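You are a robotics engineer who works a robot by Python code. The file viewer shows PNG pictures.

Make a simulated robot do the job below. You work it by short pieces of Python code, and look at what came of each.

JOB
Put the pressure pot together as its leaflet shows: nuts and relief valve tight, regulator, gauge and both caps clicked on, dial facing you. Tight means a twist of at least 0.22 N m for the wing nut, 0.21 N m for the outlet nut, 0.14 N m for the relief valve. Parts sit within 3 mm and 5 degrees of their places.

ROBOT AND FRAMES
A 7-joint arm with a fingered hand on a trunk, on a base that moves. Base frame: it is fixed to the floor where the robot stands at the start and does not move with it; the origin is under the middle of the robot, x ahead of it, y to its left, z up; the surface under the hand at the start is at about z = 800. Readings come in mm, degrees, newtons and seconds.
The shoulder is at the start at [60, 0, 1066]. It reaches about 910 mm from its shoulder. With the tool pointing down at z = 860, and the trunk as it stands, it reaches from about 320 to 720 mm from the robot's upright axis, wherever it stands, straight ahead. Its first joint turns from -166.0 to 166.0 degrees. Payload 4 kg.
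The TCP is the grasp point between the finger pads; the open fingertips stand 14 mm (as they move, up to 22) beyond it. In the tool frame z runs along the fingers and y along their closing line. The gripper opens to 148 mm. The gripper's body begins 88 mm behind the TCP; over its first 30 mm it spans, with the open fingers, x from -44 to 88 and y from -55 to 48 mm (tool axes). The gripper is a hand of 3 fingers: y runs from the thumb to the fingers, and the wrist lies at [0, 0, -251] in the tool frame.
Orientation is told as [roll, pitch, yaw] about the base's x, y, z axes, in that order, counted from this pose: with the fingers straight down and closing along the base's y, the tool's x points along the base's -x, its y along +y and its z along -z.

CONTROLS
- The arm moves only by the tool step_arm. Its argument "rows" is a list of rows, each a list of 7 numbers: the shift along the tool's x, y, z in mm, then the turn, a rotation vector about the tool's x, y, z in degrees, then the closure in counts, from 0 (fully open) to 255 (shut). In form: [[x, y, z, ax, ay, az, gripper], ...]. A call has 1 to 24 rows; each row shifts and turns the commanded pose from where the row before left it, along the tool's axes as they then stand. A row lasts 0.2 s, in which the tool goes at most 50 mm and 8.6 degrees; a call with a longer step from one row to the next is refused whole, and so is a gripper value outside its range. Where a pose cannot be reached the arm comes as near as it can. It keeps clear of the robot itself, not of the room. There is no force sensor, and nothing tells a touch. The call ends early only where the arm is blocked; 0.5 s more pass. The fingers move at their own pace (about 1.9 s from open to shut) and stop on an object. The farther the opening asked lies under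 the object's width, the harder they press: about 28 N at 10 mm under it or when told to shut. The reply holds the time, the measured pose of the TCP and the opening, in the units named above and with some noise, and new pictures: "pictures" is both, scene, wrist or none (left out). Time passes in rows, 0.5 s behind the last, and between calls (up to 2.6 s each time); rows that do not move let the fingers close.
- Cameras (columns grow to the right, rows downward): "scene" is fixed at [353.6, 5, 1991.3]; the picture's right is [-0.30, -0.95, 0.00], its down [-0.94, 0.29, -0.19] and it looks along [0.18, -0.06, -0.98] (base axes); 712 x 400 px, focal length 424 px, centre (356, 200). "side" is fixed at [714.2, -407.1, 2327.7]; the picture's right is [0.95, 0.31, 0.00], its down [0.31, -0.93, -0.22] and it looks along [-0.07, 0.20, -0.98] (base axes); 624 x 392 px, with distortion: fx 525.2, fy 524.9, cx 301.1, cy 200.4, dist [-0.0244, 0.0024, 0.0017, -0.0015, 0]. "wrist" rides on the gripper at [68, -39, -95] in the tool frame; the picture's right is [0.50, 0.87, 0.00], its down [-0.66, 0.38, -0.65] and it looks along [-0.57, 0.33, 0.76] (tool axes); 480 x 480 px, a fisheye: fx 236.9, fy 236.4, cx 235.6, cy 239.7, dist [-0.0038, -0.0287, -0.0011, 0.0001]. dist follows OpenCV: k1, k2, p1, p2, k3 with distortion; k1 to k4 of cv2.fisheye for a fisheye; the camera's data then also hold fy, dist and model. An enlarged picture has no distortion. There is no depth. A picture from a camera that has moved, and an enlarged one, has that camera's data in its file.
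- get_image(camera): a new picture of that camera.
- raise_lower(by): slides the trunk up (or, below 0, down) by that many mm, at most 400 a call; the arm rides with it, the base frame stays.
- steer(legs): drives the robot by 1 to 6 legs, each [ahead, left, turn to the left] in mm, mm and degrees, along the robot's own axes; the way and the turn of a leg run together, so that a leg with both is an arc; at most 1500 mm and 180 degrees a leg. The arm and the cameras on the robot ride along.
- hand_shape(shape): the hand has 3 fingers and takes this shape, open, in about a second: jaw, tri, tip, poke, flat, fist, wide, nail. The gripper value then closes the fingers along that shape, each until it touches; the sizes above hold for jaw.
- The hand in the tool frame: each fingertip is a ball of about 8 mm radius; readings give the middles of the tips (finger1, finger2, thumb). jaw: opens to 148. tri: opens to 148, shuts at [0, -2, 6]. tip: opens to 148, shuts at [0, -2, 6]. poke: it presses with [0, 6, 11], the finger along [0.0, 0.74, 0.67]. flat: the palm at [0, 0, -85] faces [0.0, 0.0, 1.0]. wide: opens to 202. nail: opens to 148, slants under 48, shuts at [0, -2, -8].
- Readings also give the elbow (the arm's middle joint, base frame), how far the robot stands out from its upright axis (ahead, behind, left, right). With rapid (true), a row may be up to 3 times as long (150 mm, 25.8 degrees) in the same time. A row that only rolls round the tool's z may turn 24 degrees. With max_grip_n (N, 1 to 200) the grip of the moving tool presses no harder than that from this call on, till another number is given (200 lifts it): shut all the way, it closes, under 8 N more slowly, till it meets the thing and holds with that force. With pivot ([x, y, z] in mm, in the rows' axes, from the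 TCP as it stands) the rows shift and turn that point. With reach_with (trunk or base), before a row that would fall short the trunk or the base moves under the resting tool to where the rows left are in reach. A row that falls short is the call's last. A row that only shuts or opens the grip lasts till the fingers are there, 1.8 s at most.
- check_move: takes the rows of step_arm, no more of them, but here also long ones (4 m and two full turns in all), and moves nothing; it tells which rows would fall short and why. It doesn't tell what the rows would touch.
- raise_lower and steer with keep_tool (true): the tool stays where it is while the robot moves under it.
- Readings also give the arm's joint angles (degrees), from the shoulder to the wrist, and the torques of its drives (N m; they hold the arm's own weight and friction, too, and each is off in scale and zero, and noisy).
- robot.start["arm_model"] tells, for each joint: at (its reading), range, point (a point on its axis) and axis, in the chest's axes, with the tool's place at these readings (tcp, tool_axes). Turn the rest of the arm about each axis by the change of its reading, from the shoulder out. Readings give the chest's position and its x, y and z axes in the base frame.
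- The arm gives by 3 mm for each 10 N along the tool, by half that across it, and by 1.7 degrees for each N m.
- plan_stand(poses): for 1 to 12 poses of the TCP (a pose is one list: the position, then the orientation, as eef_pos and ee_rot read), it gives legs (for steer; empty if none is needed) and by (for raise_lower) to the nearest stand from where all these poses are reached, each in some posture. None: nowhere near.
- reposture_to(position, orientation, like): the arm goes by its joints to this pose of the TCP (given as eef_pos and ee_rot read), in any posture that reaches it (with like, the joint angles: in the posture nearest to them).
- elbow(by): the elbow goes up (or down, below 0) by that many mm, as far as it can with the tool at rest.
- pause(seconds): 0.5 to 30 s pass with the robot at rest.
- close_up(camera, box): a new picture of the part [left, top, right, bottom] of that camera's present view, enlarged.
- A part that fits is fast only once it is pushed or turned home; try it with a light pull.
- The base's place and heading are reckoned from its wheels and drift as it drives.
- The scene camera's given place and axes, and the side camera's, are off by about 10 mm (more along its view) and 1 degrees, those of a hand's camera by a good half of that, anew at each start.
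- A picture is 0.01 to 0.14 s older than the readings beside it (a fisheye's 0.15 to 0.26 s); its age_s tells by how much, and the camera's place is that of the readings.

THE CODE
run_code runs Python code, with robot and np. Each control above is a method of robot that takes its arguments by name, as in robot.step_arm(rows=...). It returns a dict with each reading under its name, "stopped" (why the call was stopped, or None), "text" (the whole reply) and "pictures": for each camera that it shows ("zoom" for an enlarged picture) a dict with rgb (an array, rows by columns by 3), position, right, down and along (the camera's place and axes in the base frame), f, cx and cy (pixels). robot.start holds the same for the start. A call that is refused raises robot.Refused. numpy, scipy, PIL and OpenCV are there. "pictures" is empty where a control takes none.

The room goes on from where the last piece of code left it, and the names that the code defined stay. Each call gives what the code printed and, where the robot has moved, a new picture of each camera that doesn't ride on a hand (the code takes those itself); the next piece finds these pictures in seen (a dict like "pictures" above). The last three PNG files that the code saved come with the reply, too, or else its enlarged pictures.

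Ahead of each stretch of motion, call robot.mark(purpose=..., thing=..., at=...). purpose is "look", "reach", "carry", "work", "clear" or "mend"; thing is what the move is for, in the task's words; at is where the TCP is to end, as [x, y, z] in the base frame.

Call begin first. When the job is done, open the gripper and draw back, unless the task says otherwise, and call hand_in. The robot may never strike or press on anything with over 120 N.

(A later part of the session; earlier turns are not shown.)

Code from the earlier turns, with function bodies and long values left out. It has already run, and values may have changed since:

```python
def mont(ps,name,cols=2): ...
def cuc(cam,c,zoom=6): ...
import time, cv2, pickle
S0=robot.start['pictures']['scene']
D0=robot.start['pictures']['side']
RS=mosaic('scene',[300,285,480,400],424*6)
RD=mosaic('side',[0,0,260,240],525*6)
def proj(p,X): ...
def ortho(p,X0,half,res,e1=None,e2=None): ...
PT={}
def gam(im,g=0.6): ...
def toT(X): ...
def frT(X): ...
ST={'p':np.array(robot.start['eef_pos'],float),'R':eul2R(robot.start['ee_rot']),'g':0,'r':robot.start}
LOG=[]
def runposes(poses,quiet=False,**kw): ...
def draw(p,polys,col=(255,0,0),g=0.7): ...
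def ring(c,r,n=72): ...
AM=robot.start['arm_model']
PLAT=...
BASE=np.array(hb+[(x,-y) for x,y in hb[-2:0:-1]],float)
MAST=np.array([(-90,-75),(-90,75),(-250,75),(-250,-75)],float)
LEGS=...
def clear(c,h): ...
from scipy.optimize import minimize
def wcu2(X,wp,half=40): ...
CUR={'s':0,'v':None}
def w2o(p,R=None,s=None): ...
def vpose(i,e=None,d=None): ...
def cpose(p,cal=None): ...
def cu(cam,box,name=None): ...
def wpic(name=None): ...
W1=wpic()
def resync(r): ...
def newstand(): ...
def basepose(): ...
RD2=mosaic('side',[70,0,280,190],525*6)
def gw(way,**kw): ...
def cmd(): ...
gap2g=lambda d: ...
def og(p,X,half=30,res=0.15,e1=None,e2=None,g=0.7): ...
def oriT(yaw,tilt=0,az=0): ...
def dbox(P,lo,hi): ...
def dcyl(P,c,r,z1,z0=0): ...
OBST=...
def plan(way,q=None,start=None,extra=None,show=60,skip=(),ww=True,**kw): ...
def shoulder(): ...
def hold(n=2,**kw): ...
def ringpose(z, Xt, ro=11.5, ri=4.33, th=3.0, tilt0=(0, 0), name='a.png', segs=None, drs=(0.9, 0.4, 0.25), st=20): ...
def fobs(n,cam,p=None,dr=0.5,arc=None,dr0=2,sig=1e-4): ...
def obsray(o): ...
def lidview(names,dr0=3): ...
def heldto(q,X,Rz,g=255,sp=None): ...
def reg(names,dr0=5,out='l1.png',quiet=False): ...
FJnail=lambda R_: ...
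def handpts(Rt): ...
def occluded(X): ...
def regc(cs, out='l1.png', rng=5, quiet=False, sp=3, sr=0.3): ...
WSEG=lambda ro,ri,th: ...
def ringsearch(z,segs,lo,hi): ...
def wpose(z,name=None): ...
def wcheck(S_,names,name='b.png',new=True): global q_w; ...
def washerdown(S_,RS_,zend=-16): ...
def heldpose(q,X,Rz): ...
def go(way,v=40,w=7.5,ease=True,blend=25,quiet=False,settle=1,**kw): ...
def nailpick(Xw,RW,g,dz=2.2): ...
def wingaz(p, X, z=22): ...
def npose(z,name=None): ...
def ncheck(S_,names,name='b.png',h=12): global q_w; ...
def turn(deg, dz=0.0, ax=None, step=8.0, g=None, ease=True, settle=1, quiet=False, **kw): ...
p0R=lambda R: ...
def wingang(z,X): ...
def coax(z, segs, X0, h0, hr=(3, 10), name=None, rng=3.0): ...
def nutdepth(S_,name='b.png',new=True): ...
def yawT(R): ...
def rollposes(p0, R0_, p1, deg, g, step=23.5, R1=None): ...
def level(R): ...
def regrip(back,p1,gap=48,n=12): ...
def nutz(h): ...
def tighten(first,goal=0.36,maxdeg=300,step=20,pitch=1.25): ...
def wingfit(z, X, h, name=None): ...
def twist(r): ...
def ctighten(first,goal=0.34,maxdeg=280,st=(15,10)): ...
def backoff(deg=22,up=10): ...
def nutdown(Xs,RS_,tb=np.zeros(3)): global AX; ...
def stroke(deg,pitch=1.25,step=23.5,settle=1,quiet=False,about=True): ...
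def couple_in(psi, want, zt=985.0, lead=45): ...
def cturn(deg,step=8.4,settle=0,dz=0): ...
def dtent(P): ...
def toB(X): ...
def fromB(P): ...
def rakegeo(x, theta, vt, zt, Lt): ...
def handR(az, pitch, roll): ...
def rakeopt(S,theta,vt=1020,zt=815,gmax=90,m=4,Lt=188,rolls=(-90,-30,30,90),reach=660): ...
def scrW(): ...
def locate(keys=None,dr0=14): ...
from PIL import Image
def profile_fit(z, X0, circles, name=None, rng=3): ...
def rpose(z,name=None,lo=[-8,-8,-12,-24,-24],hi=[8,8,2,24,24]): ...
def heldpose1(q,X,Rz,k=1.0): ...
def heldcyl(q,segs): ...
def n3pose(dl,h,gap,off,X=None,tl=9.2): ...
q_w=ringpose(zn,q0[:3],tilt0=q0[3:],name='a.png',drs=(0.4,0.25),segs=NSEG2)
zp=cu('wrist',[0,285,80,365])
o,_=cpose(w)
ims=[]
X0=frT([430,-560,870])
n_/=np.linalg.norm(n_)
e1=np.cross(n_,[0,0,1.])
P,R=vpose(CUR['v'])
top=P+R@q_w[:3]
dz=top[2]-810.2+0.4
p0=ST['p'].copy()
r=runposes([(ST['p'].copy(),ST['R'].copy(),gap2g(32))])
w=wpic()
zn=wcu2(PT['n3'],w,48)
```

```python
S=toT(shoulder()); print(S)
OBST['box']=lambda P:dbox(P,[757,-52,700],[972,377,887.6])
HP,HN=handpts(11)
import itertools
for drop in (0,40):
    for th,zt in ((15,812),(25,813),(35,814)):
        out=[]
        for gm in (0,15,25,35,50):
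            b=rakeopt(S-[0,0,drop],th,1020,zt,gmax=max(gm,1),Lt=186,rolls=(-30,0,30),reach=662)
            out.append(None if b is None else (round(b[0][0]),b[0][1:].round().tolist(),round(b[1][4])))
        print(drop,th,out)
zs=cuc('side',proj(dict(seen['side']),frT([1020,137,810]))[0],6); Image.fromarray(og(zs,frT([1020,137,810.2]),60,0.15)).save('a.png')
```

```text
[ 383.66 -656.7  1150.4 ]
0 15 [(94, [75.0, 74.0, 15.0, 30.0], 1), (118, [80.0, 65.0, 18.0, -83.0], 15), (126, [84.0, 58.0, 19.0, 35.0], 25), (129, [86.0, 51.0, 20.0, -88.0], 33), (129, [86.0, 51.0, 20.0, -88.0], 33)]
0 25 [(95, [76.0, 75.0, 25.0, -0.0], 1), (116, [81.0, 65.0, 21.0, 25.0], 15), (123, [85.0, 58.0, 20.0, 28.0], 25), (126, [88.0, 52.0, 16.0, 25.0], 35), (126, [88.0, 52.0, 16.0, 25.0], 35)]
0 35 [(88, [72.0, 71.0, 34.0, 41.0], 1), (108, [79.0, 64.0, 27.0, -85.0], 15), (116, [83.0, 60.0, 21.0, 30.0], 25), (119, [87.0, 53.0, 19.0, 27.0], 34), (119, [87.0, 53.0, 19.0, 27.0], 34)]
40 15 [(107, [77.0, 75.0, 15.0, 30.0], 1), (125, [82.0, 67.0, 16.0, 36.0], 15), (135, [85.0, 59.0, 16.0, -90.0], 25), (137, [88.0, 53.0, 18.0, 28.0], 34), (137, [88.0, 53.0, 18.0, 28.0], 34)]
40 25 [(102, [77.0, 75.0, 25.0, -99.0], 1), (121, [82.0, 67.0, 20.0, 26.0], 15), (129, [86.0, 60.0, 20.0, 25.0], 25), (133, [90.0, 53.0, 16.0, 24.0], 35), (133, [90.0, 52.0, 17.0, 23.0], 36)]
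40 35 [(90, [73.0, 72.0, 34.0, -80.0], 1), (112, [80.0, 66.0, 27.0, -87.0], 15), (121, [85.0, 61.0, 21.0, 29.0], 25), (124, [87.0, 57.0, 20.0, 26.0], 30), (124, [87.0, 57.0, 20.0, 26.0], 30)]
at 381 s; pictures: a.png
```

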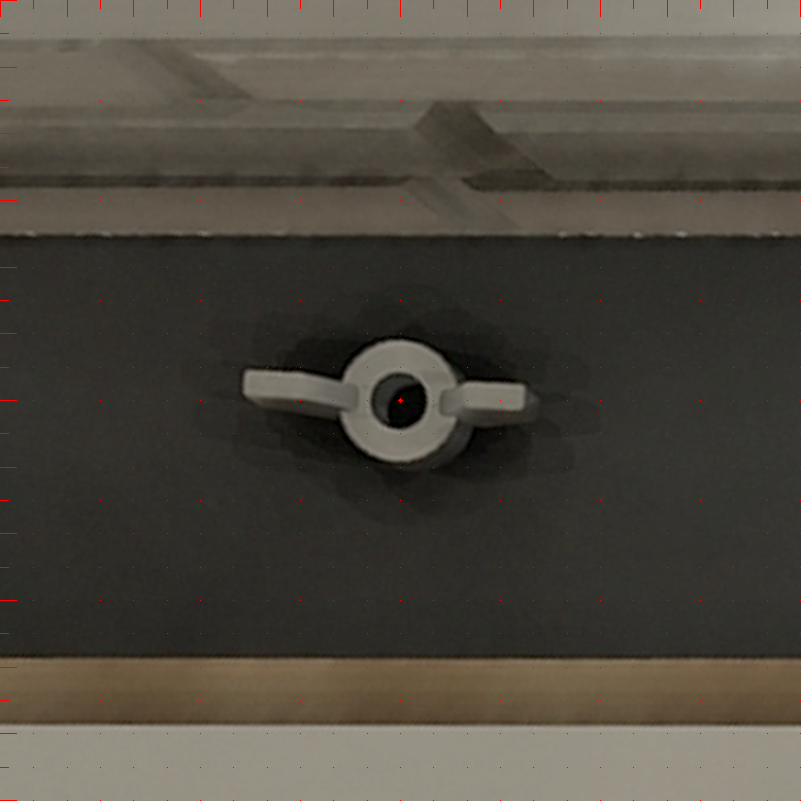

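```python
print(BASE.tolist(),MAST.tolist(),LEGS); print(basepose(),clear(*basepose())); print([ (l['clock'],l['stands out']) for l in LOG[::25] if 'stands out' in l]); print(robot.start['stands out'] if 'stands out' in robot.start else robot.start.keys())
import os; print(sorted(os.listdir('.'))[-40:])
big=[k for k,v in globals().items() if isinstance(v,dict) and 'rgb' in v]; print(big)
```

```text
[[268.0, 0.0], [236.0, 137.0], [215.0, 185.0], [178.0, 235.0], [158.0, 262.0], [128.0, 274.0], [40.0, 280.0], [-24.0, 255.0], [-109.0, 215.0], [-200.0, 160.0], [-285.0, 100.0], [-302.0, 0.0], [-285.0, -100.0], [-200.0, -160.0], [-109.0, -215.0], [-24.0, -255.0], [40.0, -280.0], [128.0, -274.0], [158.0, -262.0], [178.0, -235.0], [215.0, -185.0], [236.0, -137.0]] [[-90.0, -75.0], [-90.0, 75.0], [-250.0, 75.0], [-250.0, -75.0]] [array([[ 325., -282.],
       [ 363., -282.],
       [ 363., -245.],
       [ 325., -245.]]), array([[ 325., -360.],
       [ 363., -360.],
       [ 363., -323.],
       [ 325., -323.]]), array([[325., 523.],
       [363., 523.],
       [363., 558.],
       [325., 558.]]), array([[325., 573.],
       [363., 573.],
       [363., 610.],
       [325., 610.]]), array([[ 325., 1244.],
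       [ 363., 1244.],
       [ 363., 1280.],
       [ 325., 1280.]])]
(array([ 323.66, -657.23]), np.float64(0.5138655001999664)) (16.965879875026936, 490.17746249278855, np.float64(59.65949226267543))
[(1.6, [297.0, 285.0, 324.0, 344.0]), (48.9, [770.0, 322.0, 324.0, 455.0]), (87.6, [676.0, 322.0, 324.0, 364.0]), (132.3, [320.0, 331.0, 324.0, 312.0]), (179.9, [261.0, 331.0, 324.0, 602.0]), (225.7, [391.0, 331.0, 324.0, 268.0]), (267.7, [393.0, 331.0, 324.0, 268.0]), (331.0, [319.0, 331.0, 324.0, 310.0])]
[297.0, 285.0, 324.0, 344.0]
['.link', '.mark', '.new', '.shown', 'a.png', 'b.png', 'c.png', 'e150.png', 'e450.png', 'e700.png', 'l0.png', 'l1.png', 'l2.png', 'm0.pkl', 'md.png', 'ms.png', 'now.json', 'pics', 'printed.txt', 'rd.png', 'rs.png', 'w.png']
['a', 'c', 'MS', 'MD', 'S0', 'D0', 'RS', 'RD', 'W0', 'WS', 'Z', 'Z2', 'W1', 'w', 'RD2', 'z', 'sd', 'q_', 'pb', 'pz', 'PZ1', 'N4V', 'p2', 'p3', 'sdz', 'zs', 'c4', 'zl', 'sl_', 'sc_', 'zc', 'sc0', 'zr', 'zn', 'zp', 'p_']
at 381 s; pictures: none, as the robot has not moved
```

```python
fs=sorted(os.listdir('pics')); print(len(fs),fs[:12],fs[-6:])
mont([cv2.resize(gam(S0['rgb'],0.7),(1424,800),interpolation=cv2.INTER_CUBIC)],'a.png',1)
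mont([cv2.resize(gam(D0['rgb'],0.7),(1248,784),interpolation=cv2.INTER_CUBIC)],'b.png',1)
mont([cv2.resize(gam(x['rgb'],0.7),(900,int(900*x['rgb'].shape[0]/x['rgb'].shape[1])),interpolation=cv2.INTER_CUBIC) for x in (RS,RD,RD2,W1)],'c.png',2)
```

```text
1946 ['000_scene.json', '000_scene.png', '000_side.json', '000_side.png', '000_wrist.json', '000_wrist.png', '001_scene.json', '001_scene.png', '001_side.json', '001_side.png', '002_zoom.json', '002_zoom.png'] ['997_wrist.json', '997_wrist.png', '999_scene.json', '999_scene.png', '999_side.json', '999_side.png']
at 381 s; pictures: a.png, b.png, c.png
```

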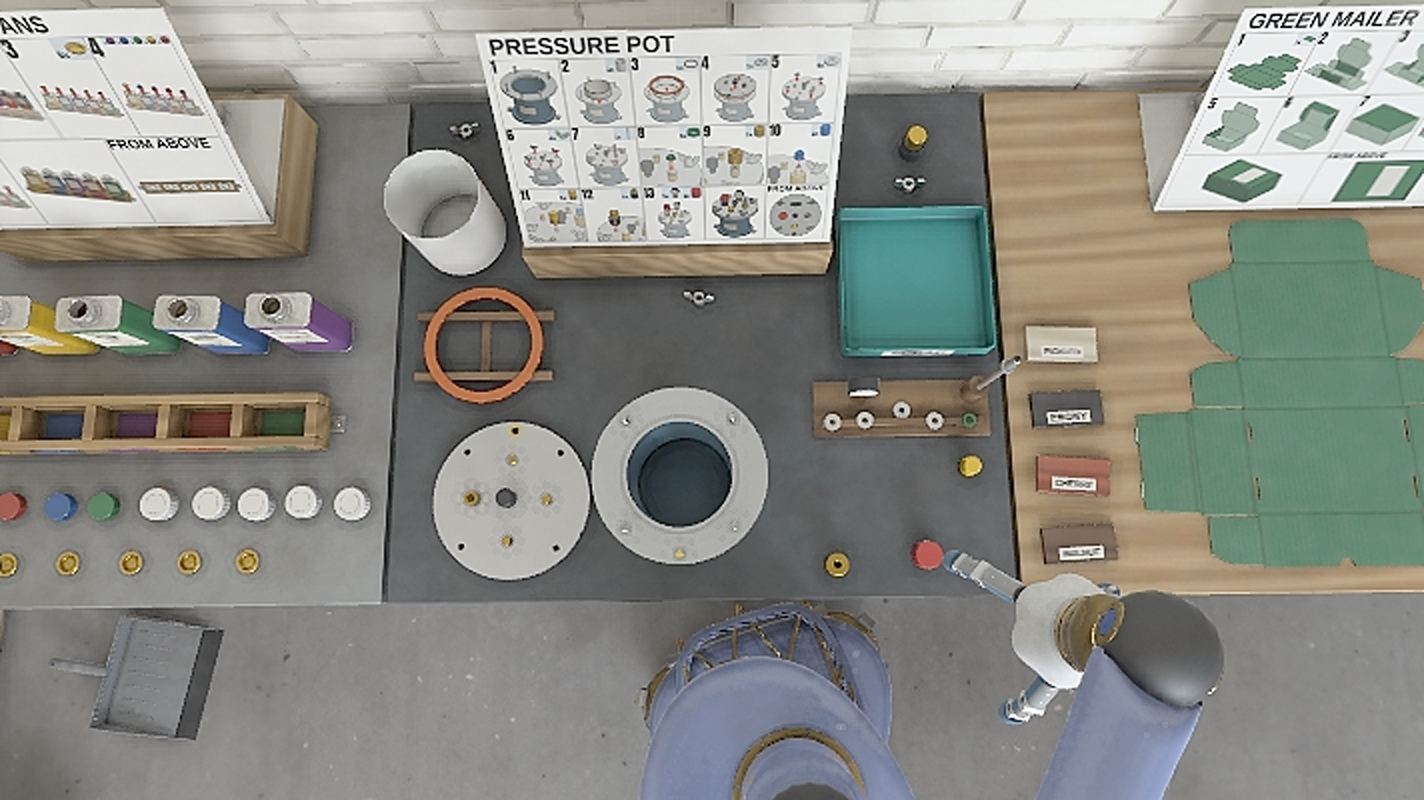

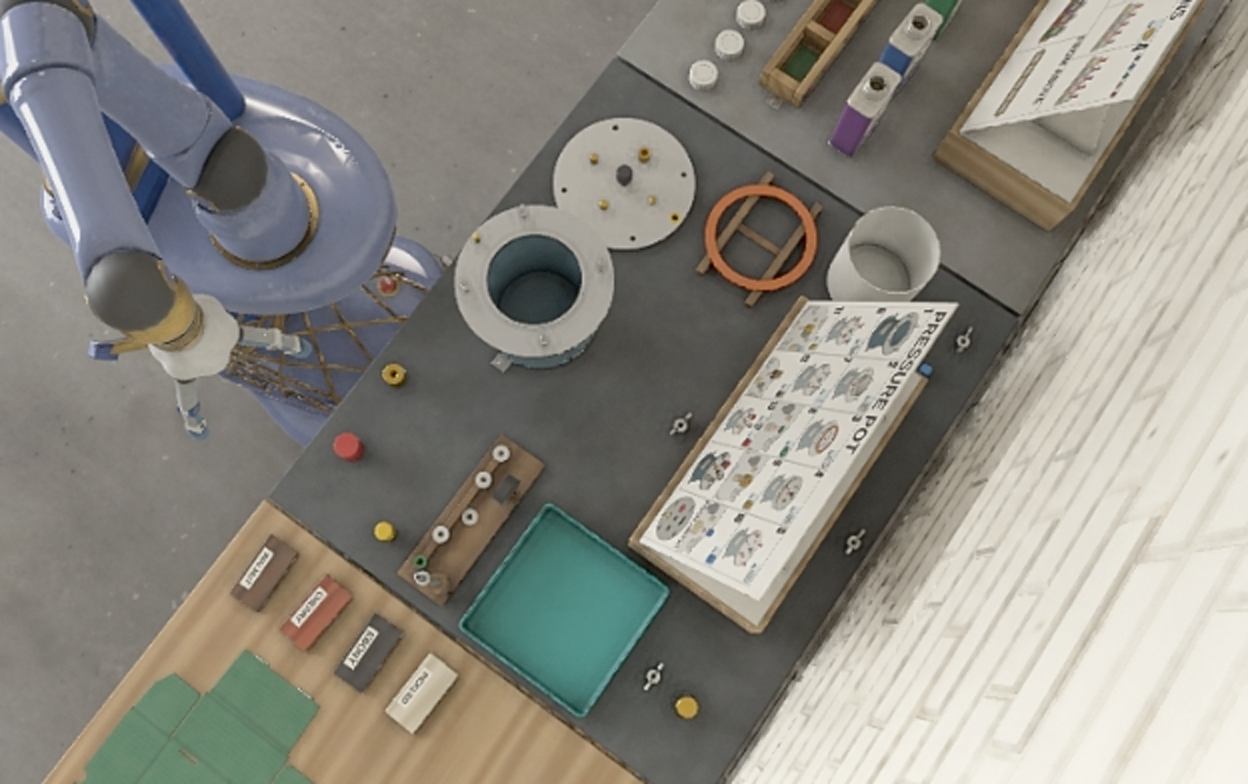

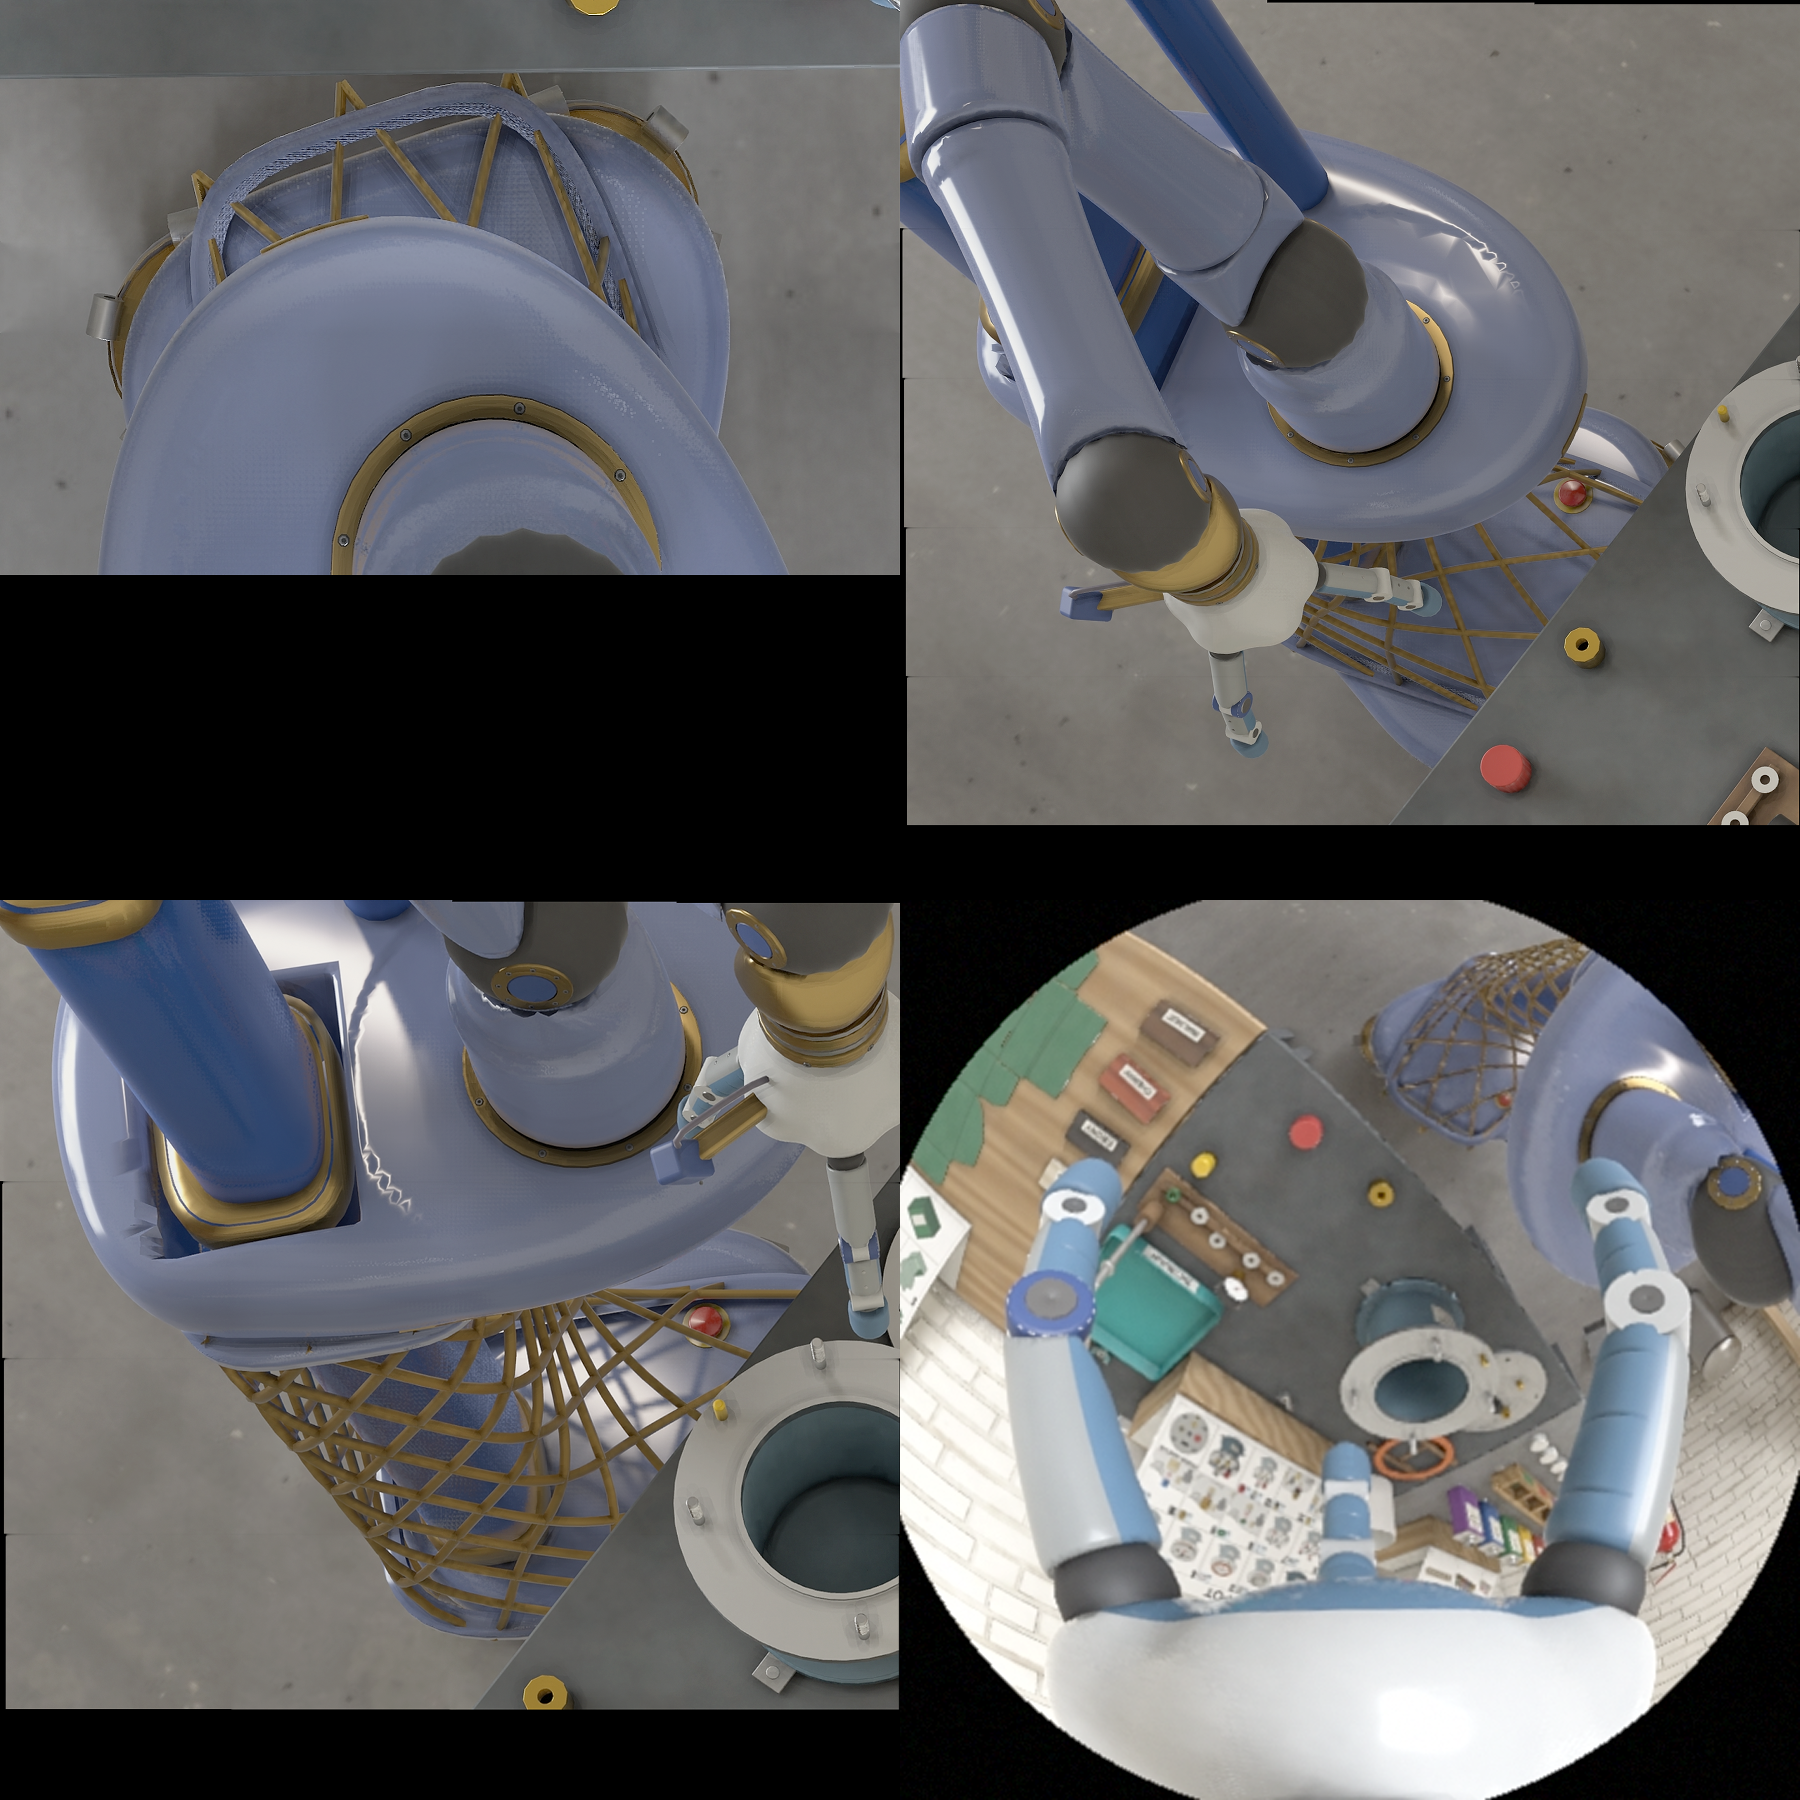

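```python
def dtool(g,ph): g,ph=np.radians([g,ph]); return np.array([np.sin(g)*np.cos(ph),np.sin(g)*np.sin(ph),np.cos(g)])
def rakefix(S,dt,theta,vt=1010,zt=814,Lt=186,G0=np.array([0,0,6.]),m=3,reach=662,x0=None,lmax=200,HPn=None):
    HPn=HP if HPn is None else HPn
    def geo(x):
        R=handR(*x[1:4]); d=R@dt; tip=np.array([vt,x[0],zt]); G=tip-Lt*d; return G-R@G0,R,G,d
    def con(x):
        P,R,G,d=geo(x); X=HPn[:,:3]@R.T+P; W=P-251*R[:,2]; T=G+np.linspace(-8,Lt-3,14)[:,None]*d
        c=[(OBST[n](X)-HPn[:,3]).min()-m for n in('box','tent','wall','table','tray')]+[(OBST[n](T)-np.where(np.arange(14)<4,8,5)).min()-3 for n in('box','wall')]
        return np.array(c+[reach-np.linalg.norm(W-S)])
    eq=lambda x:np.degrees(np.arcsin(-geo(x)[3][2]))-theta
    ph=np.degrees(np.arctan2(dt[1],dt[0])); best=None
    for ro in ((240-ph-12,240-ph+12) if x0 is None else (0,)):
        r=minimize(lambda x:-x[0],[100,58,18,ro] if x0 is None else x0,constraints=[{'type':'ineq','fun':con},{'type':'eq','fun':eq}],bounds=[(-300,lmax),(10,100),(-10,70),(-200,200)],method='SLSQP',options={'maxiter':100})
        if con(r.x).min()>-0.5 and (best is None or r.x[0]>best[0][0]): best=(r.x,geo(r.x),con(r.x))
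    return best
S2_=S+[0,15,-40]
for th in (17,25):
    for ph in (120,150,180,195,210,225,240,300):
        out=[]
        for gm in (15,22,30):
            b=rakefix(S2_,dtool(gm,ph),th); out.append(None if b is None else (round(b[0][0]),b[0][1:].round().tolist()))
        print(th,ph,out)
```

```text
17 120 [(123, [71.0, 27.0, 157.0]), (128, [66.0, 23.0, 131.0]), (130, [60.0, 32.0, 143.0])]
17 150 [(120, [71.0, 10.0, 62.0]), (124, [67.0, 8.0, 64.0]), (125, [62.0, 6.0, 67.0])]
17 180 [(125, [71.0, 11.0, 35.0]), (131, [66.0, 10.0, 39.0]), (133, [61.0, 10.0, 43.0])]
17 195 [None, None, None]
17 210 [None, None, None]
17 225 [None, None, (21, [98.0, 24.0, 187.0])]
17 240 [None, None, None]
17 300 [(55, [88.0, 11.0, 146.0]), None, None]
25 120 [(117, [70.0, 24.0, 114.0]), (118, [66.0, 25.0, 115.0]), (116, [60.0, 22.0, 108.0])]
25 150 [(116, [73.0, 16.0, 51.0]), (115, [63.0, 25.0, 86.0]), (116, [58.0, 23.0, 80.0])]
25 180 [(124, [72.0, 16.0, 22.0]), (131, [68.0, 13.0, 24.0]), (134, [63.0, 9.0, 24.0])]
25 195 [(102, [72.0, 37.0, 98.0]), None, None]
25 210 [(124, [69.0, 26.0, 28.0]), None, (101, [47.0, 21.0, 16.0])]
25 225 [(-75, [20.0, 29.0, 182.0]), None, (16, [99.0, 26.0, 200.0])]
25 240 [(51, [90.0, 30.0, 163.0]), None, None]
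25 300 [(88, [82.0, 10.0, 200.0]), (61, [86.0, 6.0, 181.0]), None]
at 381 s; pictures: none, as the robot has not moved
```

```python
from scipy.optimize import brentq
def rakegrid(S,dt,theta,vt=1030,zt=814,Lt=186,G0=np.array([0,0,6.]),m=3,reach=662,rolls=None,azs=np.arange(46,82,1.5),HPn=None):
    HPn=HP if HPn is None else HPn; ph=np.degrees(np.arctan2(dt[1],dt[0])); best=None
    for ro in (240-ph+np.arange(-48,49,6) if rolls is None else rolls):
        f=lambda p:np.degrees(np.arcsin(-(handR(0,p,ro)@dt)[2]))-theta
        try: pit=brentq(f,-15,60)
        except ValueError: continue
        for az in azs:
            R=handR(az,pit,ro); d=R@dt; P0=np.array([vt,0,zt])-Lt*d-R@G0; W=P0-251*R[:,2]-S; q=reach**2-W[0]**2-W[2]**2
            if q<0: continue
            l=np.sqrt(q)-W[1]
            if best is not None and l<=best[0]: continue
            ls=np.arange(l,(best[0] if best else l-60),-1.5)
            X=(HPn[:,:3]@R.T+P0)[None]+ls[:,None,None]*[0,1,0]; T=(P0+R@G0+np.linspace(-8,Lt-3,14)[:,None]*d)[None]+ls[:,None,None]*[0,1,0]; rt=np.where(np.arange(14)<4,8,5)
            c=np.min([(OBST[n](X.reshape(-1,3)).reshape(len(ls),-1)-HPn[:,3]).min(1)-m for n in('box','tent','wall','table','tray')]+[(OBST[n](T.reshape(-1,3)).reshape(len(ls),-1)-rt).min(1)-3 for n in('box','wall')],0)
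            if (c>=0).any(): i=np.argmax(c>=0); best=(ls[i],az,pit,ro,np.degrees(np.arctan2(d[1],d[0])),toT(frT(P0+[0,ls[i],0])))
    return best
for vt in (1030,1009):
  for th in (17,25):
    for ph in (150,180,210,240):
        out=[]
        for gm in (15,22,30):
            b=rakegrid(S2_,dtool(gm,ph),th,vt); out.append(None if b is None else np.round(b[:5]).astype(int).tolist())
        print(vt,th,ph,out)
```

```text
1030 17 150 [[121, 67, 10, 60, 81], [123, 62, 9, 66, 83], [123, 58, 6, 66, 87]]
1030 17 180 [[128, 67, 10, 30, 81], [132, 62, 9, 36, 83], [131, 56, 9, 42, 86]]
1030 17 210 [[134, 66, 18, 390, 81], [139, 61, 18, 390, 84], [141, 55, 16, 384, 86]]
1030 17 240 [[127, 67, 26, 396, 80], [130, 61, 29, 390, 81], [130, 55, 32, 384, 84]]
1030 25 150 [[117, 68, 15, 48, 81], [121, 66, 11, 48, 83], [121, 62, 3, 42, 84]]
1030 25 180 [[127, 67, 18, 30, 81], [131, 64, 13, 24, 84], [133, 60, 9, 24, 86]]
1030 25 210 [[125, 66, 24, 384, 82], [134, 60, 25, 384, 84], [135, 55, 22, 378, 88]]
1030 25 240 [[118, 67, 21, 342, 83], [121, 64, 17, 336, 86], [119, 60, 12, 330, 88]]
1009 17 150 [[118, 72, 10, 60, 85], [121, 67, 7, 60, 87], [124, 62, 3, 60, 89]]
1009 17 180 [[122, 70, 13, 42, 85], [128, 66, 14, 48, 88], [131, 61, 13, 48, 92]]
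1009 17 210 [[127, 70, 19, 396, 86], [135, 66, 18, 390, 89], [140, 60, 20, 390, 91]]
1009 17 240 [[121, 72, 25, 390, 85], [126, 67, 31, 396, 85], [126, 61, 30, 378, 91]]
1009 25 150 [[114, 73, 15, 48, 85], [119, 70, 11, 48, 88], [120, 66, 6, 48, 90]]
1009 25 180 [[122, 72, 18, 30, 86], [128, 67, 15, 30, 88], [131, 62, 12, 30, 91]]
1009 25 210 [[120, 70, 23, 378, 86], [128, 64, 27, 390, 88], [135, 58, 26, 384, 91]]
1009 25 240 [[118, 72, 20, 336, 87], [120, 68, 15, 330, 89], [121, 64, 12, 330, 93]]
at 381 s; pictures: none, as the robot has not moved
```

```python
for sh,dr in ((0,0),(15,0),(0,40),(15,40),(20,40)):
    out=[]
    for gm,th in ((22,15),(30,15),(22,22),(30,22)):
        b=rakegrid(S+[0,sh,-dr],dtool(gm,210),th,1018,zt=815,m=1.5,rolls=np.arange(12,50,3),azs=np.arange(50,75,1.)); out.append(None if b is None else np.round(b[:5]).astype(int).tolist())
    print(sh,dr,out)
zt1=cuc('scene',proj(dict(seen['scene']),PT['tube']-[0,0,20])[0],6); Image.fromarray(gam(zt1['rgb'],0.8)).resize((1424,800),Image.BICUBIC).save('a.png')
```

```text
0 0 [[125, 60, 19, 36, 83], [131, 54, 17, 30, 85], [123, 60, 24, 30, 84], [126, 53, 26, 30, 86]]
15 0 [[131, 62, 20, 39, 85], [135, 56, 17, 30, 87], [129, 61, 24, 30, 85], [132, 55, 24, 27, 88]]
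0 40 [[134, 62, 17, 33, 85], [136, 56, 17, 30, 87], [128, 61, 24, 30, 85], [132, 55, 24, 27, 88]]
15 40 [[138, 63, 17, 33, 86], [143, 58, 16, 27, 89], [137, 63, 21, 24, 87], [141, 57, 22, 24, 89]]
20 40 [[140, 64, 17, 33, 87], [145, 58, 16, 27, 89], [138, 63, 21, 24, 87], [143, 58, 20, 21, 90]]
at 381 s; pictures: a.png
```

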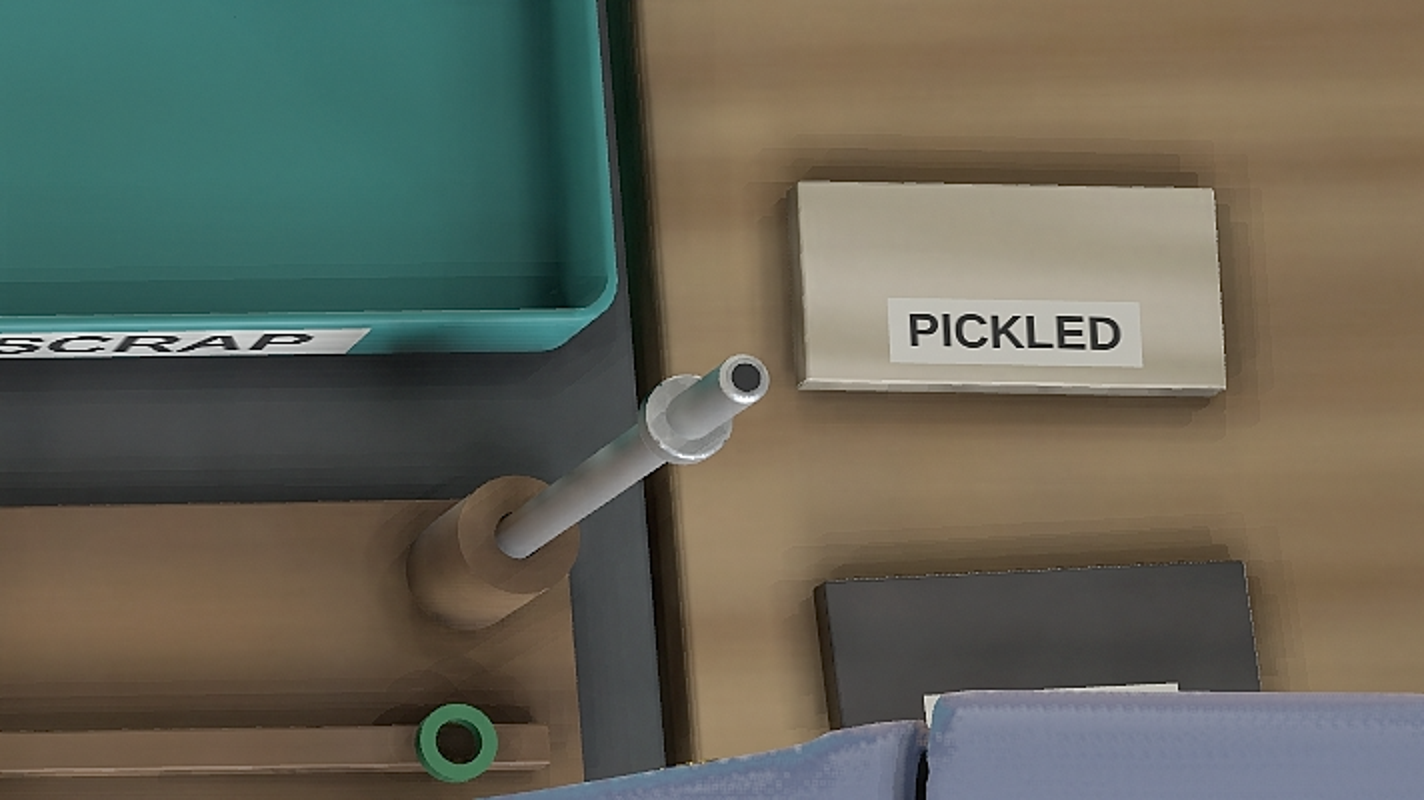

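```python
OBST['n3']=lambda P:dcyl(P,toT(PT['n3'])[:2],12,820)
GA=35; A_=25; Rtb=oriT(A_-150,GA,A_); print(Rtb.T@[0,0,-1.],dtool(GA,210))
u1=np.array([np.cos(np.radians(30)),np.sin(np.radians(30)),0]); Gt=np.array([0,0,6.])-1.5*u1
Ptb=PT['tube']*[1,1,0]+[0,0,1002-10.5]-Rtb@Gt; print(toT(Ptb))
Ppre=Ptb+[0,0,34+40]-frT([0,16,0]); p,R=cmd()
way=[(p+[0,0,35],R,gap2g(32),22),(frT([470,-90,980]),oriT(-70,10,25),gap2g(38)),(frT([520,-180,1060]),oriT(-100,22,25),gap2g(40)),(Ppre,Rtb,gap2g(40))]
ps,Q=plan(way,v=42,w=8,show=60); print(gw(way,check=True)); print(Q.round())
```

```text
[-0.5  -0.29  0.82] [-0.5  -0.29  0.82]
[ 571.45 -254.31  997.28]
rows 14 q end [-105.    8.  -27.  128.  -49.   33.  154.] qmin [-105.    8.  -27.   46.  -49.   33.   53.] qmax [-79.  74.  13. 128. -16.  68. 154.] {'table': (15.0, 'f1tip', 0), 'pot': (37.6, 'palm', 0), 'tube': (46.5, 'f2tip', 11), 'gauge': (53.0, 'f2link', 0), 'holder': (29.7, 'f2tip', 0), 'reg': (34.2, 'thlink', 0), 'n3': (2.9, 'f1tip', 0)}
every row is in reach
fingertips at the last pose, as now bent (base frame): [[486.0, -415.0, 1080.0], [459.0, -441.0, 1059.0], [453.0, -400.0, 1059.0]]
[[ -80.   74.   13.   46.  -20.   67.   54.]
 [ -80.   72.   13.   48.  -19.   68.   53.]
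 [ -79.   63.   11.   58.  -18.   63.   59.]
 [ -79.   55.   10.   68.  -17.   58.   66.]
 [ -80.   47.    7.   76.  -16.   55.   72.]
 [ -82.   40.    4.   83.  -16.   52.   78.]
 [ -84.   35.    0.   90.  -16.   48.   85.]
 [ -86.   30.   -4.   96.  -17.   46.   92.]
 [ -89.   25.   -8.  101.  -19.   45.  100.]
 [ -92.   21.  -12.  106.  -22.   43.  109.]
 [ -96.   16.  -17.  113.  -27.   38.  119.]
 [-100.   13.  -21.  120.  -35.   35.  132.]
 [-104.    9.  -26.  126.  -44.   33.  146.]
 [-105.    8.  -27.  128.  -49.   33.  154.]]
at 381 s; pictures: scene, side
```

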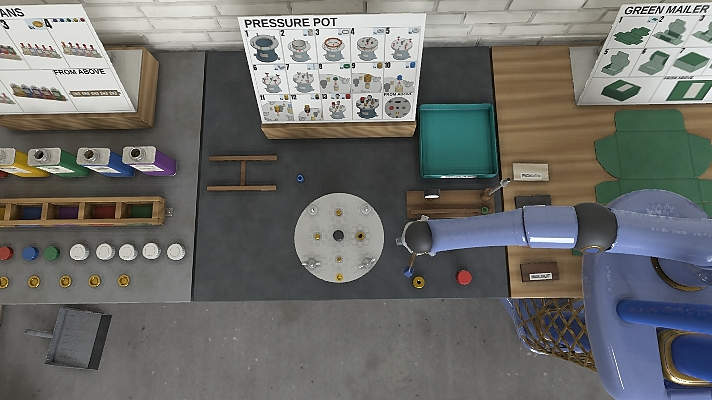

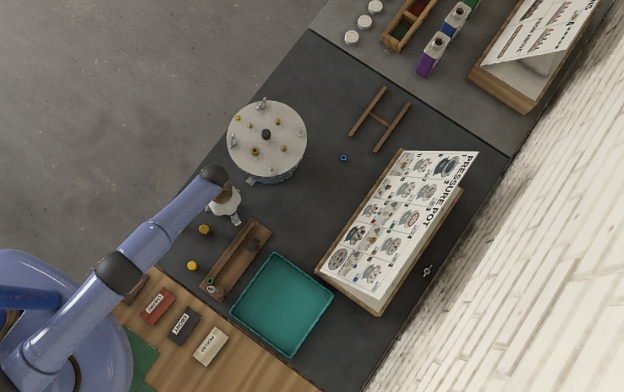

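```python
print([j['range'] for j in AM['joints']] if 'joints' in AM else AM)
off=frT([0,-16,40])
for A_ in (10,25,45,65):
    Rtb=oriT(A_-150,GA,A_); Ptb=PT['tube']*[1,1,0]+[0,0,1002-10.5]-Rtb@Gt
    Rk=handR(58,17,27); Rk=frT(Rk.T).T
    way=[(p+[0,0,35],R,gap2g(32),22),(frT([470,-90,980]),oriT(-70,10,25),gap2g(38)),(Ptb+off+[0,0,34],Rtb,gap2g(40)),(Ptb+off,Rtb,gap2g(40))]
    ps,Q=plan(way,v=42,w=8,show=-60); print(A_,gw(way,check=True)[:200])
    way+=[(Ptb+off+[0,0,60],Rtb,255),(frT([960,-260,930])+off,Rk,255),(frT([1008,-45,870])+off,Rk,255)]
    ps,Q=plan(way,v=42,w=8,show=-60); print(A_,gw(way,check=True)[:200])
```

```text
{'at': [7.29, -15.52, -40.16, 103.69, -9.94, 88.32, -136.11], 'range': [[-164.0, 164.0], [-84.0, 118.0], [-147.0, 147.0], [2.0, 147.0], [-164.0, 164.0], [-115.0, 115.0], [-172.0, 172.0]], 'point': [[60.0, 0.0, -161.7], [60.0, 0.0, 0.2], [33.2, 3.4, 97.5], [-5.6, -15.4, 332.0], [62.3, -95.1, 364.9], [214.7, -253.5, 358.4], [214.7, -253.5, 288.4]], 'axis': [[0.0, 0.0, -1.0], [0.1269, 0.9919, 0.0], [-0.2654, 0.0339, 0.9636], [0.7134, 0.6792, 0.1725], [0.6929, -0.7204, -0.0294], [0.7207, 0.6932, 0.0001], [0.0, 0.0001, -1.0]], 'slides': [False, False, False, False, False, False, False], 'tcp': [214.7, -253.4, 107.7], 'tool_axes': [[-1.0, 0.0, 0.0], [0.0, 1.0, 0.0001], [0.0, 0.0001, -1.0]]}
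rows 16 q end [-114.   19.  -36.  124.  -40.   36.  163.] qmin [-114.   16.  -36.   46.  -40.   36.   53.] qmax [-79.  74.  13. 124. -16.  68. 163.] {}
10 every row is in reach
fingertips at the last pose, as now bent (base frame): [[486.0, -421.0, 1046.0], [454.0, -439.0, 1025.0], [458.0, -397.0, 1025.0]]
rows 33 q end [-27.  94.  45.  31. -89. -11. 172.] qmin [-114.   10.  -46.   31.  -89.  -55.   53.] qmax [-27.  94.  45. 128. -16.  68. 172.] {}
10 would fall short: row 7 (row 7: joint 7 at its end (1 is at the shoulder); short by 5.0 mm and 0.0 degrees; another posture of the arm reaches the last pose; with reach_with the robot looks for a plac
rows 15 q end [-111.   13.  -34.  130.  -52.   26.  159.] qmin [-111.   10.  -34.   46.  -52.   26.   53.] qmax [-79.  75.  13. 130. -16.  68. 159.] {}
25 every row is in reach
fingertips at the last pose, as now bent (base frame): [[486.0, -416.0, 1046.0], [459.0, -441.0, 1025.0], [453.0, -400.0, 1025.0]]
rows 31 q end [-27.  94.  44.  31. -89. -11. 172.] qmin [-110.    5.  -49.   31.  -89.  -56.   53.] qmax [-27.  94.  44. 131. -16.  68. 172.] {}
25 would fall short: row 7 (row 7: joint 7 at its end (1 is at the shoulder); short by 4.0 mm and 0.0 degrees; another posture of the arm reaches the last pose; with reach_with the robot looks for a plac
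rows 13 q end [-101.    8.  -30.  137.  -67.   13.  151.] qmin [-101.    5.  -30.   46.  -67.   13.   53.] qmax [-79.  75.  13. 137. -16.  68. 151.] {}
45 every row is in reach
fingertips at the last pose, as now bent (base frame): [[483.0, -409.0, 1046.0], [467.0, -441.0, 1025.0], [447.0, -405.0, 1025.0]]
rows 30 q end [-22. 106.  92.  31. -65.   6. 111.] qmin [-99.   0. -28.  31. -65. -27.  53.] qmax [ 12. 106.  92. 136. -16.  68. 141.] {}
45 every row is in reach
fingertips at the last pose, as now bent (base frame): [[961.0, -353.0, 910.0], [932.0, -331.0, 888.0], [940.0, -321.0, 927.0]]
rows 12 q end [-55.   5.   8. 139.  12.   1.  46.] qmin [-80.   2.  -0.  46. -20.   1.  46.] qmax [-55.  74.  13. 139.  12.  68.  77.] {}
65 every row is in reach
fingertips at the last pose, as now bent (base frame): [[478.0, -403.0, 1046.0], [475.0, -439.0, 1025.0], [443.0, -412.0, 1025.0]]
rows 31 q end [-35.  90.   9.  31. 117.  20.  12.] qmin [-80.  -2.  -7.  31. -20.   5. -40.] qmax [-22.  90.  13. 138. 138.  68.  77.] {}
65 every row is in reach
fingertips at the last pose, as now bent (base frame): [[961.0, -353.0, 910.0], [932.0, -331.0, 888.0], [940.0, -321.0, 928.0]]
at 381 s; pictures: scene, side
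```

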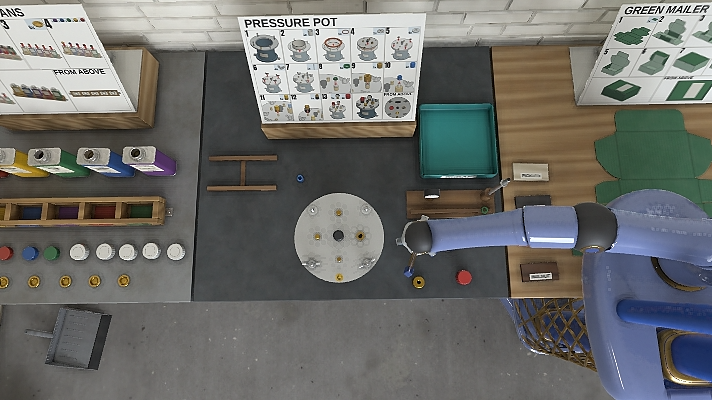

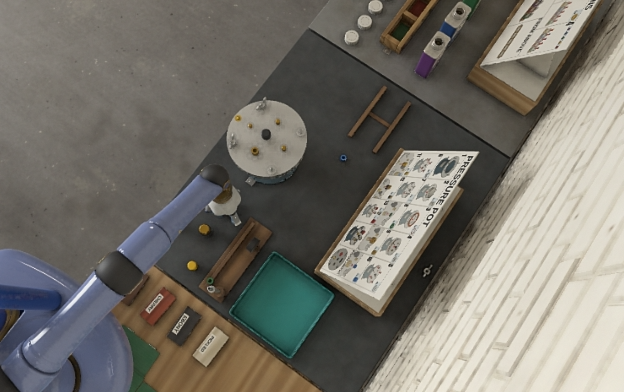

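```python
for A_ in (85,100):
    Rtb=oriT(A_-150,GA,A_); Ptb=PT['tube']*[1,1,0]+[0,0,1002-10.5]-Rtb@Gt
    hR=lambda *a:frT(handR(*a).T).T
    way=[(p+[0,0,35],R,gap2g(32),22),(frT([480,-100,980]),oriT(-52,10,90),gap2g(38)),(frT([540,-200,1075]),oriT(A_-150,25,A_),gap2g(40)),(Ptb+off+[0,0,34],Rtb,gap2g(40)),(Ptb+off,Rtb,gap2g(40))]
    way+=[(Ptb+off+[0,0,65],Rtb,255),(frT([760,-270,1020])+off,hR(76,35,40),255),(frT([960,-260,940])+off,hR(62,18,27),255),(frT([1008,-45,870])+off,hR(58,17,27),255)]
    ps,Q=plan(way,v=42,w=8,show=-60); print(A_,gw(way,check=True)[:200]); print(Q[::2].round())
```

```text
rows 38 q end [-33.  90.  17.  31. 112.  18.  10.] qmin [-80.  -0.  10.  31. -20.  17. -23.] qmax [-12.  90.  33. 135. 131.  68.  54.] {}
85 every row is in reach
fingertips at the last pose, as now bent (base frame): [[961.0, -353.0, 910.0], [932.0, -331.0, 888.0], [940.0, -322.0, 927.0]]
[[-80.  74.  13.  46. -20.  67.  54.]
 [-77.  61.  14.  63. -18.  59.  54.]
 [-69.  43.  16.  85. -14.  46.  51.]
 [-60.  27.  18. 103.  -7.  35.  49.]
 [-47.  12.  21. 118.   6.  27.  38.]
 [-22.   5.  33. 134.  54.  18. -19.]
 [-23.   0.  30. 132.  48.  24. -12.]
 [-21.   2.  27. 131.  55.  27.  -9.]
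 [-19.   5.  24. 130.  65.  29.  -8.]
 [-17.   9.  22. 129.  73.  30.  -5.]
 [-15.  13.  20. 128.  81.  32.  -0.]
 [-14.  16.  18. 127.  88.  33.   6.]
 [-13.  20.  17. 126.  95.  33.  13.]
 [-13.  24.  16. 123. 102.  34.  18.]
 [-12.  36.  13. 114. 114.  38.   1.]
 [-12.  49.  11. 102. 121.  44.  -9.]
 [-16.  60.  11.  88. 126.  42. -12.]
 [-23.  69.  13.  71. 131.  34. -12.]
 [-31.  84.  16.  44. 124.  22.  -3.]]
rows 40 q end [-32.  90.  22.  31. 109.  17.   8.] qmin [-80.   4.  13.  31. -20.  17. -32.] qmax [ -4.  90.  43. 131. 130.  68.  54.] {}
100 every row is in reach
fingertips at the last pose, as now bent (base frame): [[961.0, -353.0, 910.0], [932.0, -331.0, 888.0], [940.0, -322.0, 928.0]]
[[-80.  74.  13.  46. -20.  67.  54.]
 [-77.  61.  14.  62. -18.  60.  54.]
 [-69.  43.  16.  84. -14.  46.  52.]
 [-57.  28.  21. 101.  -6.  37.  41.]
 [-37.  16.  31. 114.  10.  32.  18.]
 [ -9.  10.  43. 129.  46.  27. -28.]
 [ -8.   6.  41. 128.  46.  32. -27.]
 [ -7.   6.  38. 127.  50.  36. -22.]
 [ -6.   9.  35. 127.  58.  36. -18.]
 [ -5.  13.  33. 127.  65.  36. -13.]
 [ -5.  15.  30. 127.  73.  35.  -8.]
 [ -4.  18.  29. 126.  80.  35.  -2.]
 [ -5.  20.  27. 126.  88.  34.   4.]
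 [ -5.  22.  26. 125.  95.  32.  12.]
 [ -6.  26.  24. 123. 103.  31.  15.]
 [ -7.  38.  20. 114. 115.  35.  -3.]
 [ -8.  50.  17. 101. 120.  40. -12.]
 [-12.  61.  17.  87. 125.  39. -16.]
 [-20.  70.  18.  71. 130.  32. -16.]
 [-29.  85.  21.  44. 121.  21.  -5.]]
at 381 s; pictures: scene, side
```

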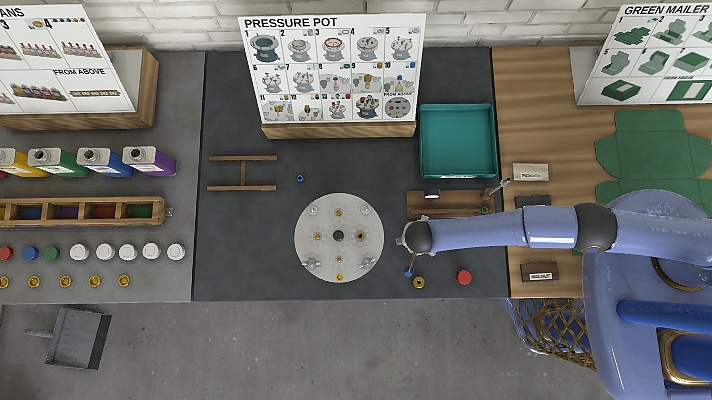

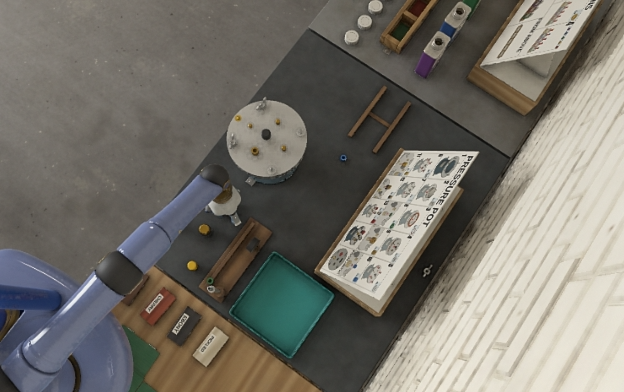

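```python
A_=95; Rtb=oriT(A_-150,GA,A_); Ptb=PT['tube']*[1,1,0]+[0,0,1002-10.5]-Rtb@Gt
robot.mark(purpose='reach',thing='dip tube, to rake out the wing nut behind the leaflet',at=[float(x) for x in w2o(Ptb)])
way=[(p+[0,0,35],R,gap2g(32),22),(frT([485,-100,980]),oriT(-52,12,95),gap2g(38)),(frT([545,-200,1072]),oriT(A_-150,26,A_),gap2g(40),40),(Ptb+off+[0,0,34],Rtb,gap2g(40),22)]
ps,Q=plan(way,v=42,w=8,show=50)
r=gw(way,v=42,w=8,settle=0,max_grip_n=200)
r=robot.steer(legs=[[0,16,0]]); print(r['stopped'],r['robot x, y, heading'],r['clock']); resync(r)
```

```text
rows 14 q end [-11.   6.  40. 131.  49.  26. -26.] qmin [-80.   6.  13.  46. -20.  25. -26.] qmax [-11.  75.  40. 131.  49.  68.  54.] {'table': (14.7, 'f1tip', 0), 'pot': (37.6, 'palm', 0), 'tube': (48.4, 'f2tip', 11), 'holder': (29.5, 'f2tip', 0), 'reg': (34.2, 'thlink', 0), 'n3': (2.9, 'f1tip', 0)}
t 384.1 pos [463.9, -420.7, 1070.7] rot [19.6, 29.6, -65.6] err [-1.27 -0.39 -0.58] [-0.06 -0.32  0.26] gap 38.1 q [7.8, 8.7, 61.1, 131.4, 42.3, 23.3, -19.9] tau [0.26, -4.71, 1.06, -6.25, 0.34, 0.0, 0.0] chest [117.7, -721.0, 1149.7]  
None [122.2, -708.5, -15.8] 385.3
t 385.3 pos [468.8, -404.7, 1071.8] rot [19.6, 29.6, -65.7] err [0. 0. 0.] [0. 0. 0.] gap 38.1 q [7.7, 8.7, 60.9, 131.4, 42.1, 23.4, -19.6] tau [0.67, -4.63, 1.3, -6.39, 0.48, -0.09, -0.04] chest [120.6, -706.9, 1149.2]
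at 385 s; pictures: scene, side
```

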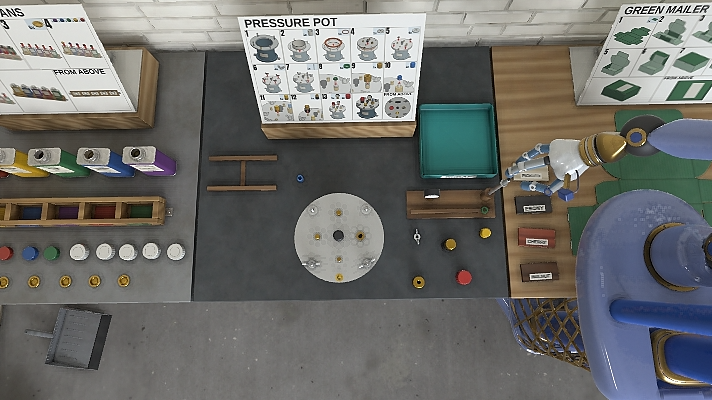

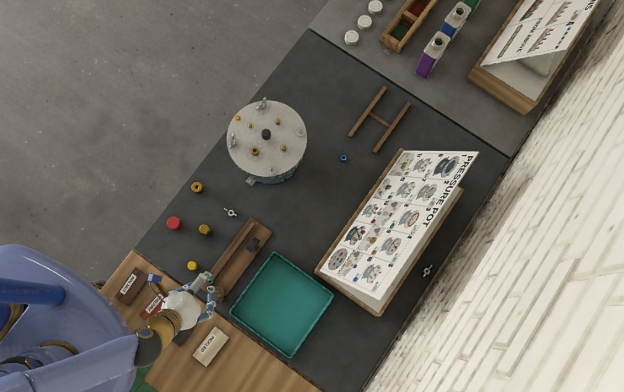

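```python
cz=np.array([(l['clock'],l['chest position'][2]) for l in LOG if 'chest position' in l]); j=np.where(abs(np.diff(cz[:,1]))>2)[0]; print([(cz[i].tolist(),cz[i+1].tolist()) for i in j])
newstand()
r=robot.raise_lower(by=-38); print(r['stopped']); resync(r); print(r['trunk travel left (down, up)'])
r=hold(1); print(toT(shoulder()))
w=wpic(); zt_=wcu2(PT['tube']-[0,0,25],w,55); mont([cv2.resize(draw(w,[ring(PT['tube']-[0,0,1],5),ring(frT([574,-253,848]),14),ring(PT['gr'],9),ring(PT['reg'],13),ring(PT['n3'],9)]),(900,900)),cv2.resize(draw(zt_,[ring(PT['tube']-[0,0,1],5)]),(900,900))],'a.png')
```

```text
[([73.9, 1150.5], [75.4, 1153.2]), ([79.2, 1153.2], [81.5, 1150.0]), ([88.3, 1148.8], [92.1, 1151.5])]
None
t 386.2 pos [468.2, -405.2, 1034.6] rot [19.6, 29.6, -65.7] err [0. 0. 0.] [0. 0. 0.] gap 38.1 q [7.7, 8.5, 60.9, 131.2, 42.1, 23.6, -19.5] tau [-0.05, -4.1, 0.77, -6.14, 0.38, -0.19, -0.05] chest [121.5, -706.4, 1111.7]  
[-547.0, 43.0]
t 386.4 pos [468.4, -405.3, 1034.5] rot [19.6, 29.6, -65.7] err [ 0.2 -0.1 -0.1] [0. 0. 0.] gap 38.1 q [7.7, 8.7, 60.9, 131.3, 42.1, 23.4, -19.5] tau [-0.05, -4.1, 1.0, -6.14, 0.32, -0.21, 0.0] chest [122.6, -706.9, 1112.6]  
[ 384.53 -641.76 1112.6 ]
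at 386 s; pictures: scene, side, a.png
```

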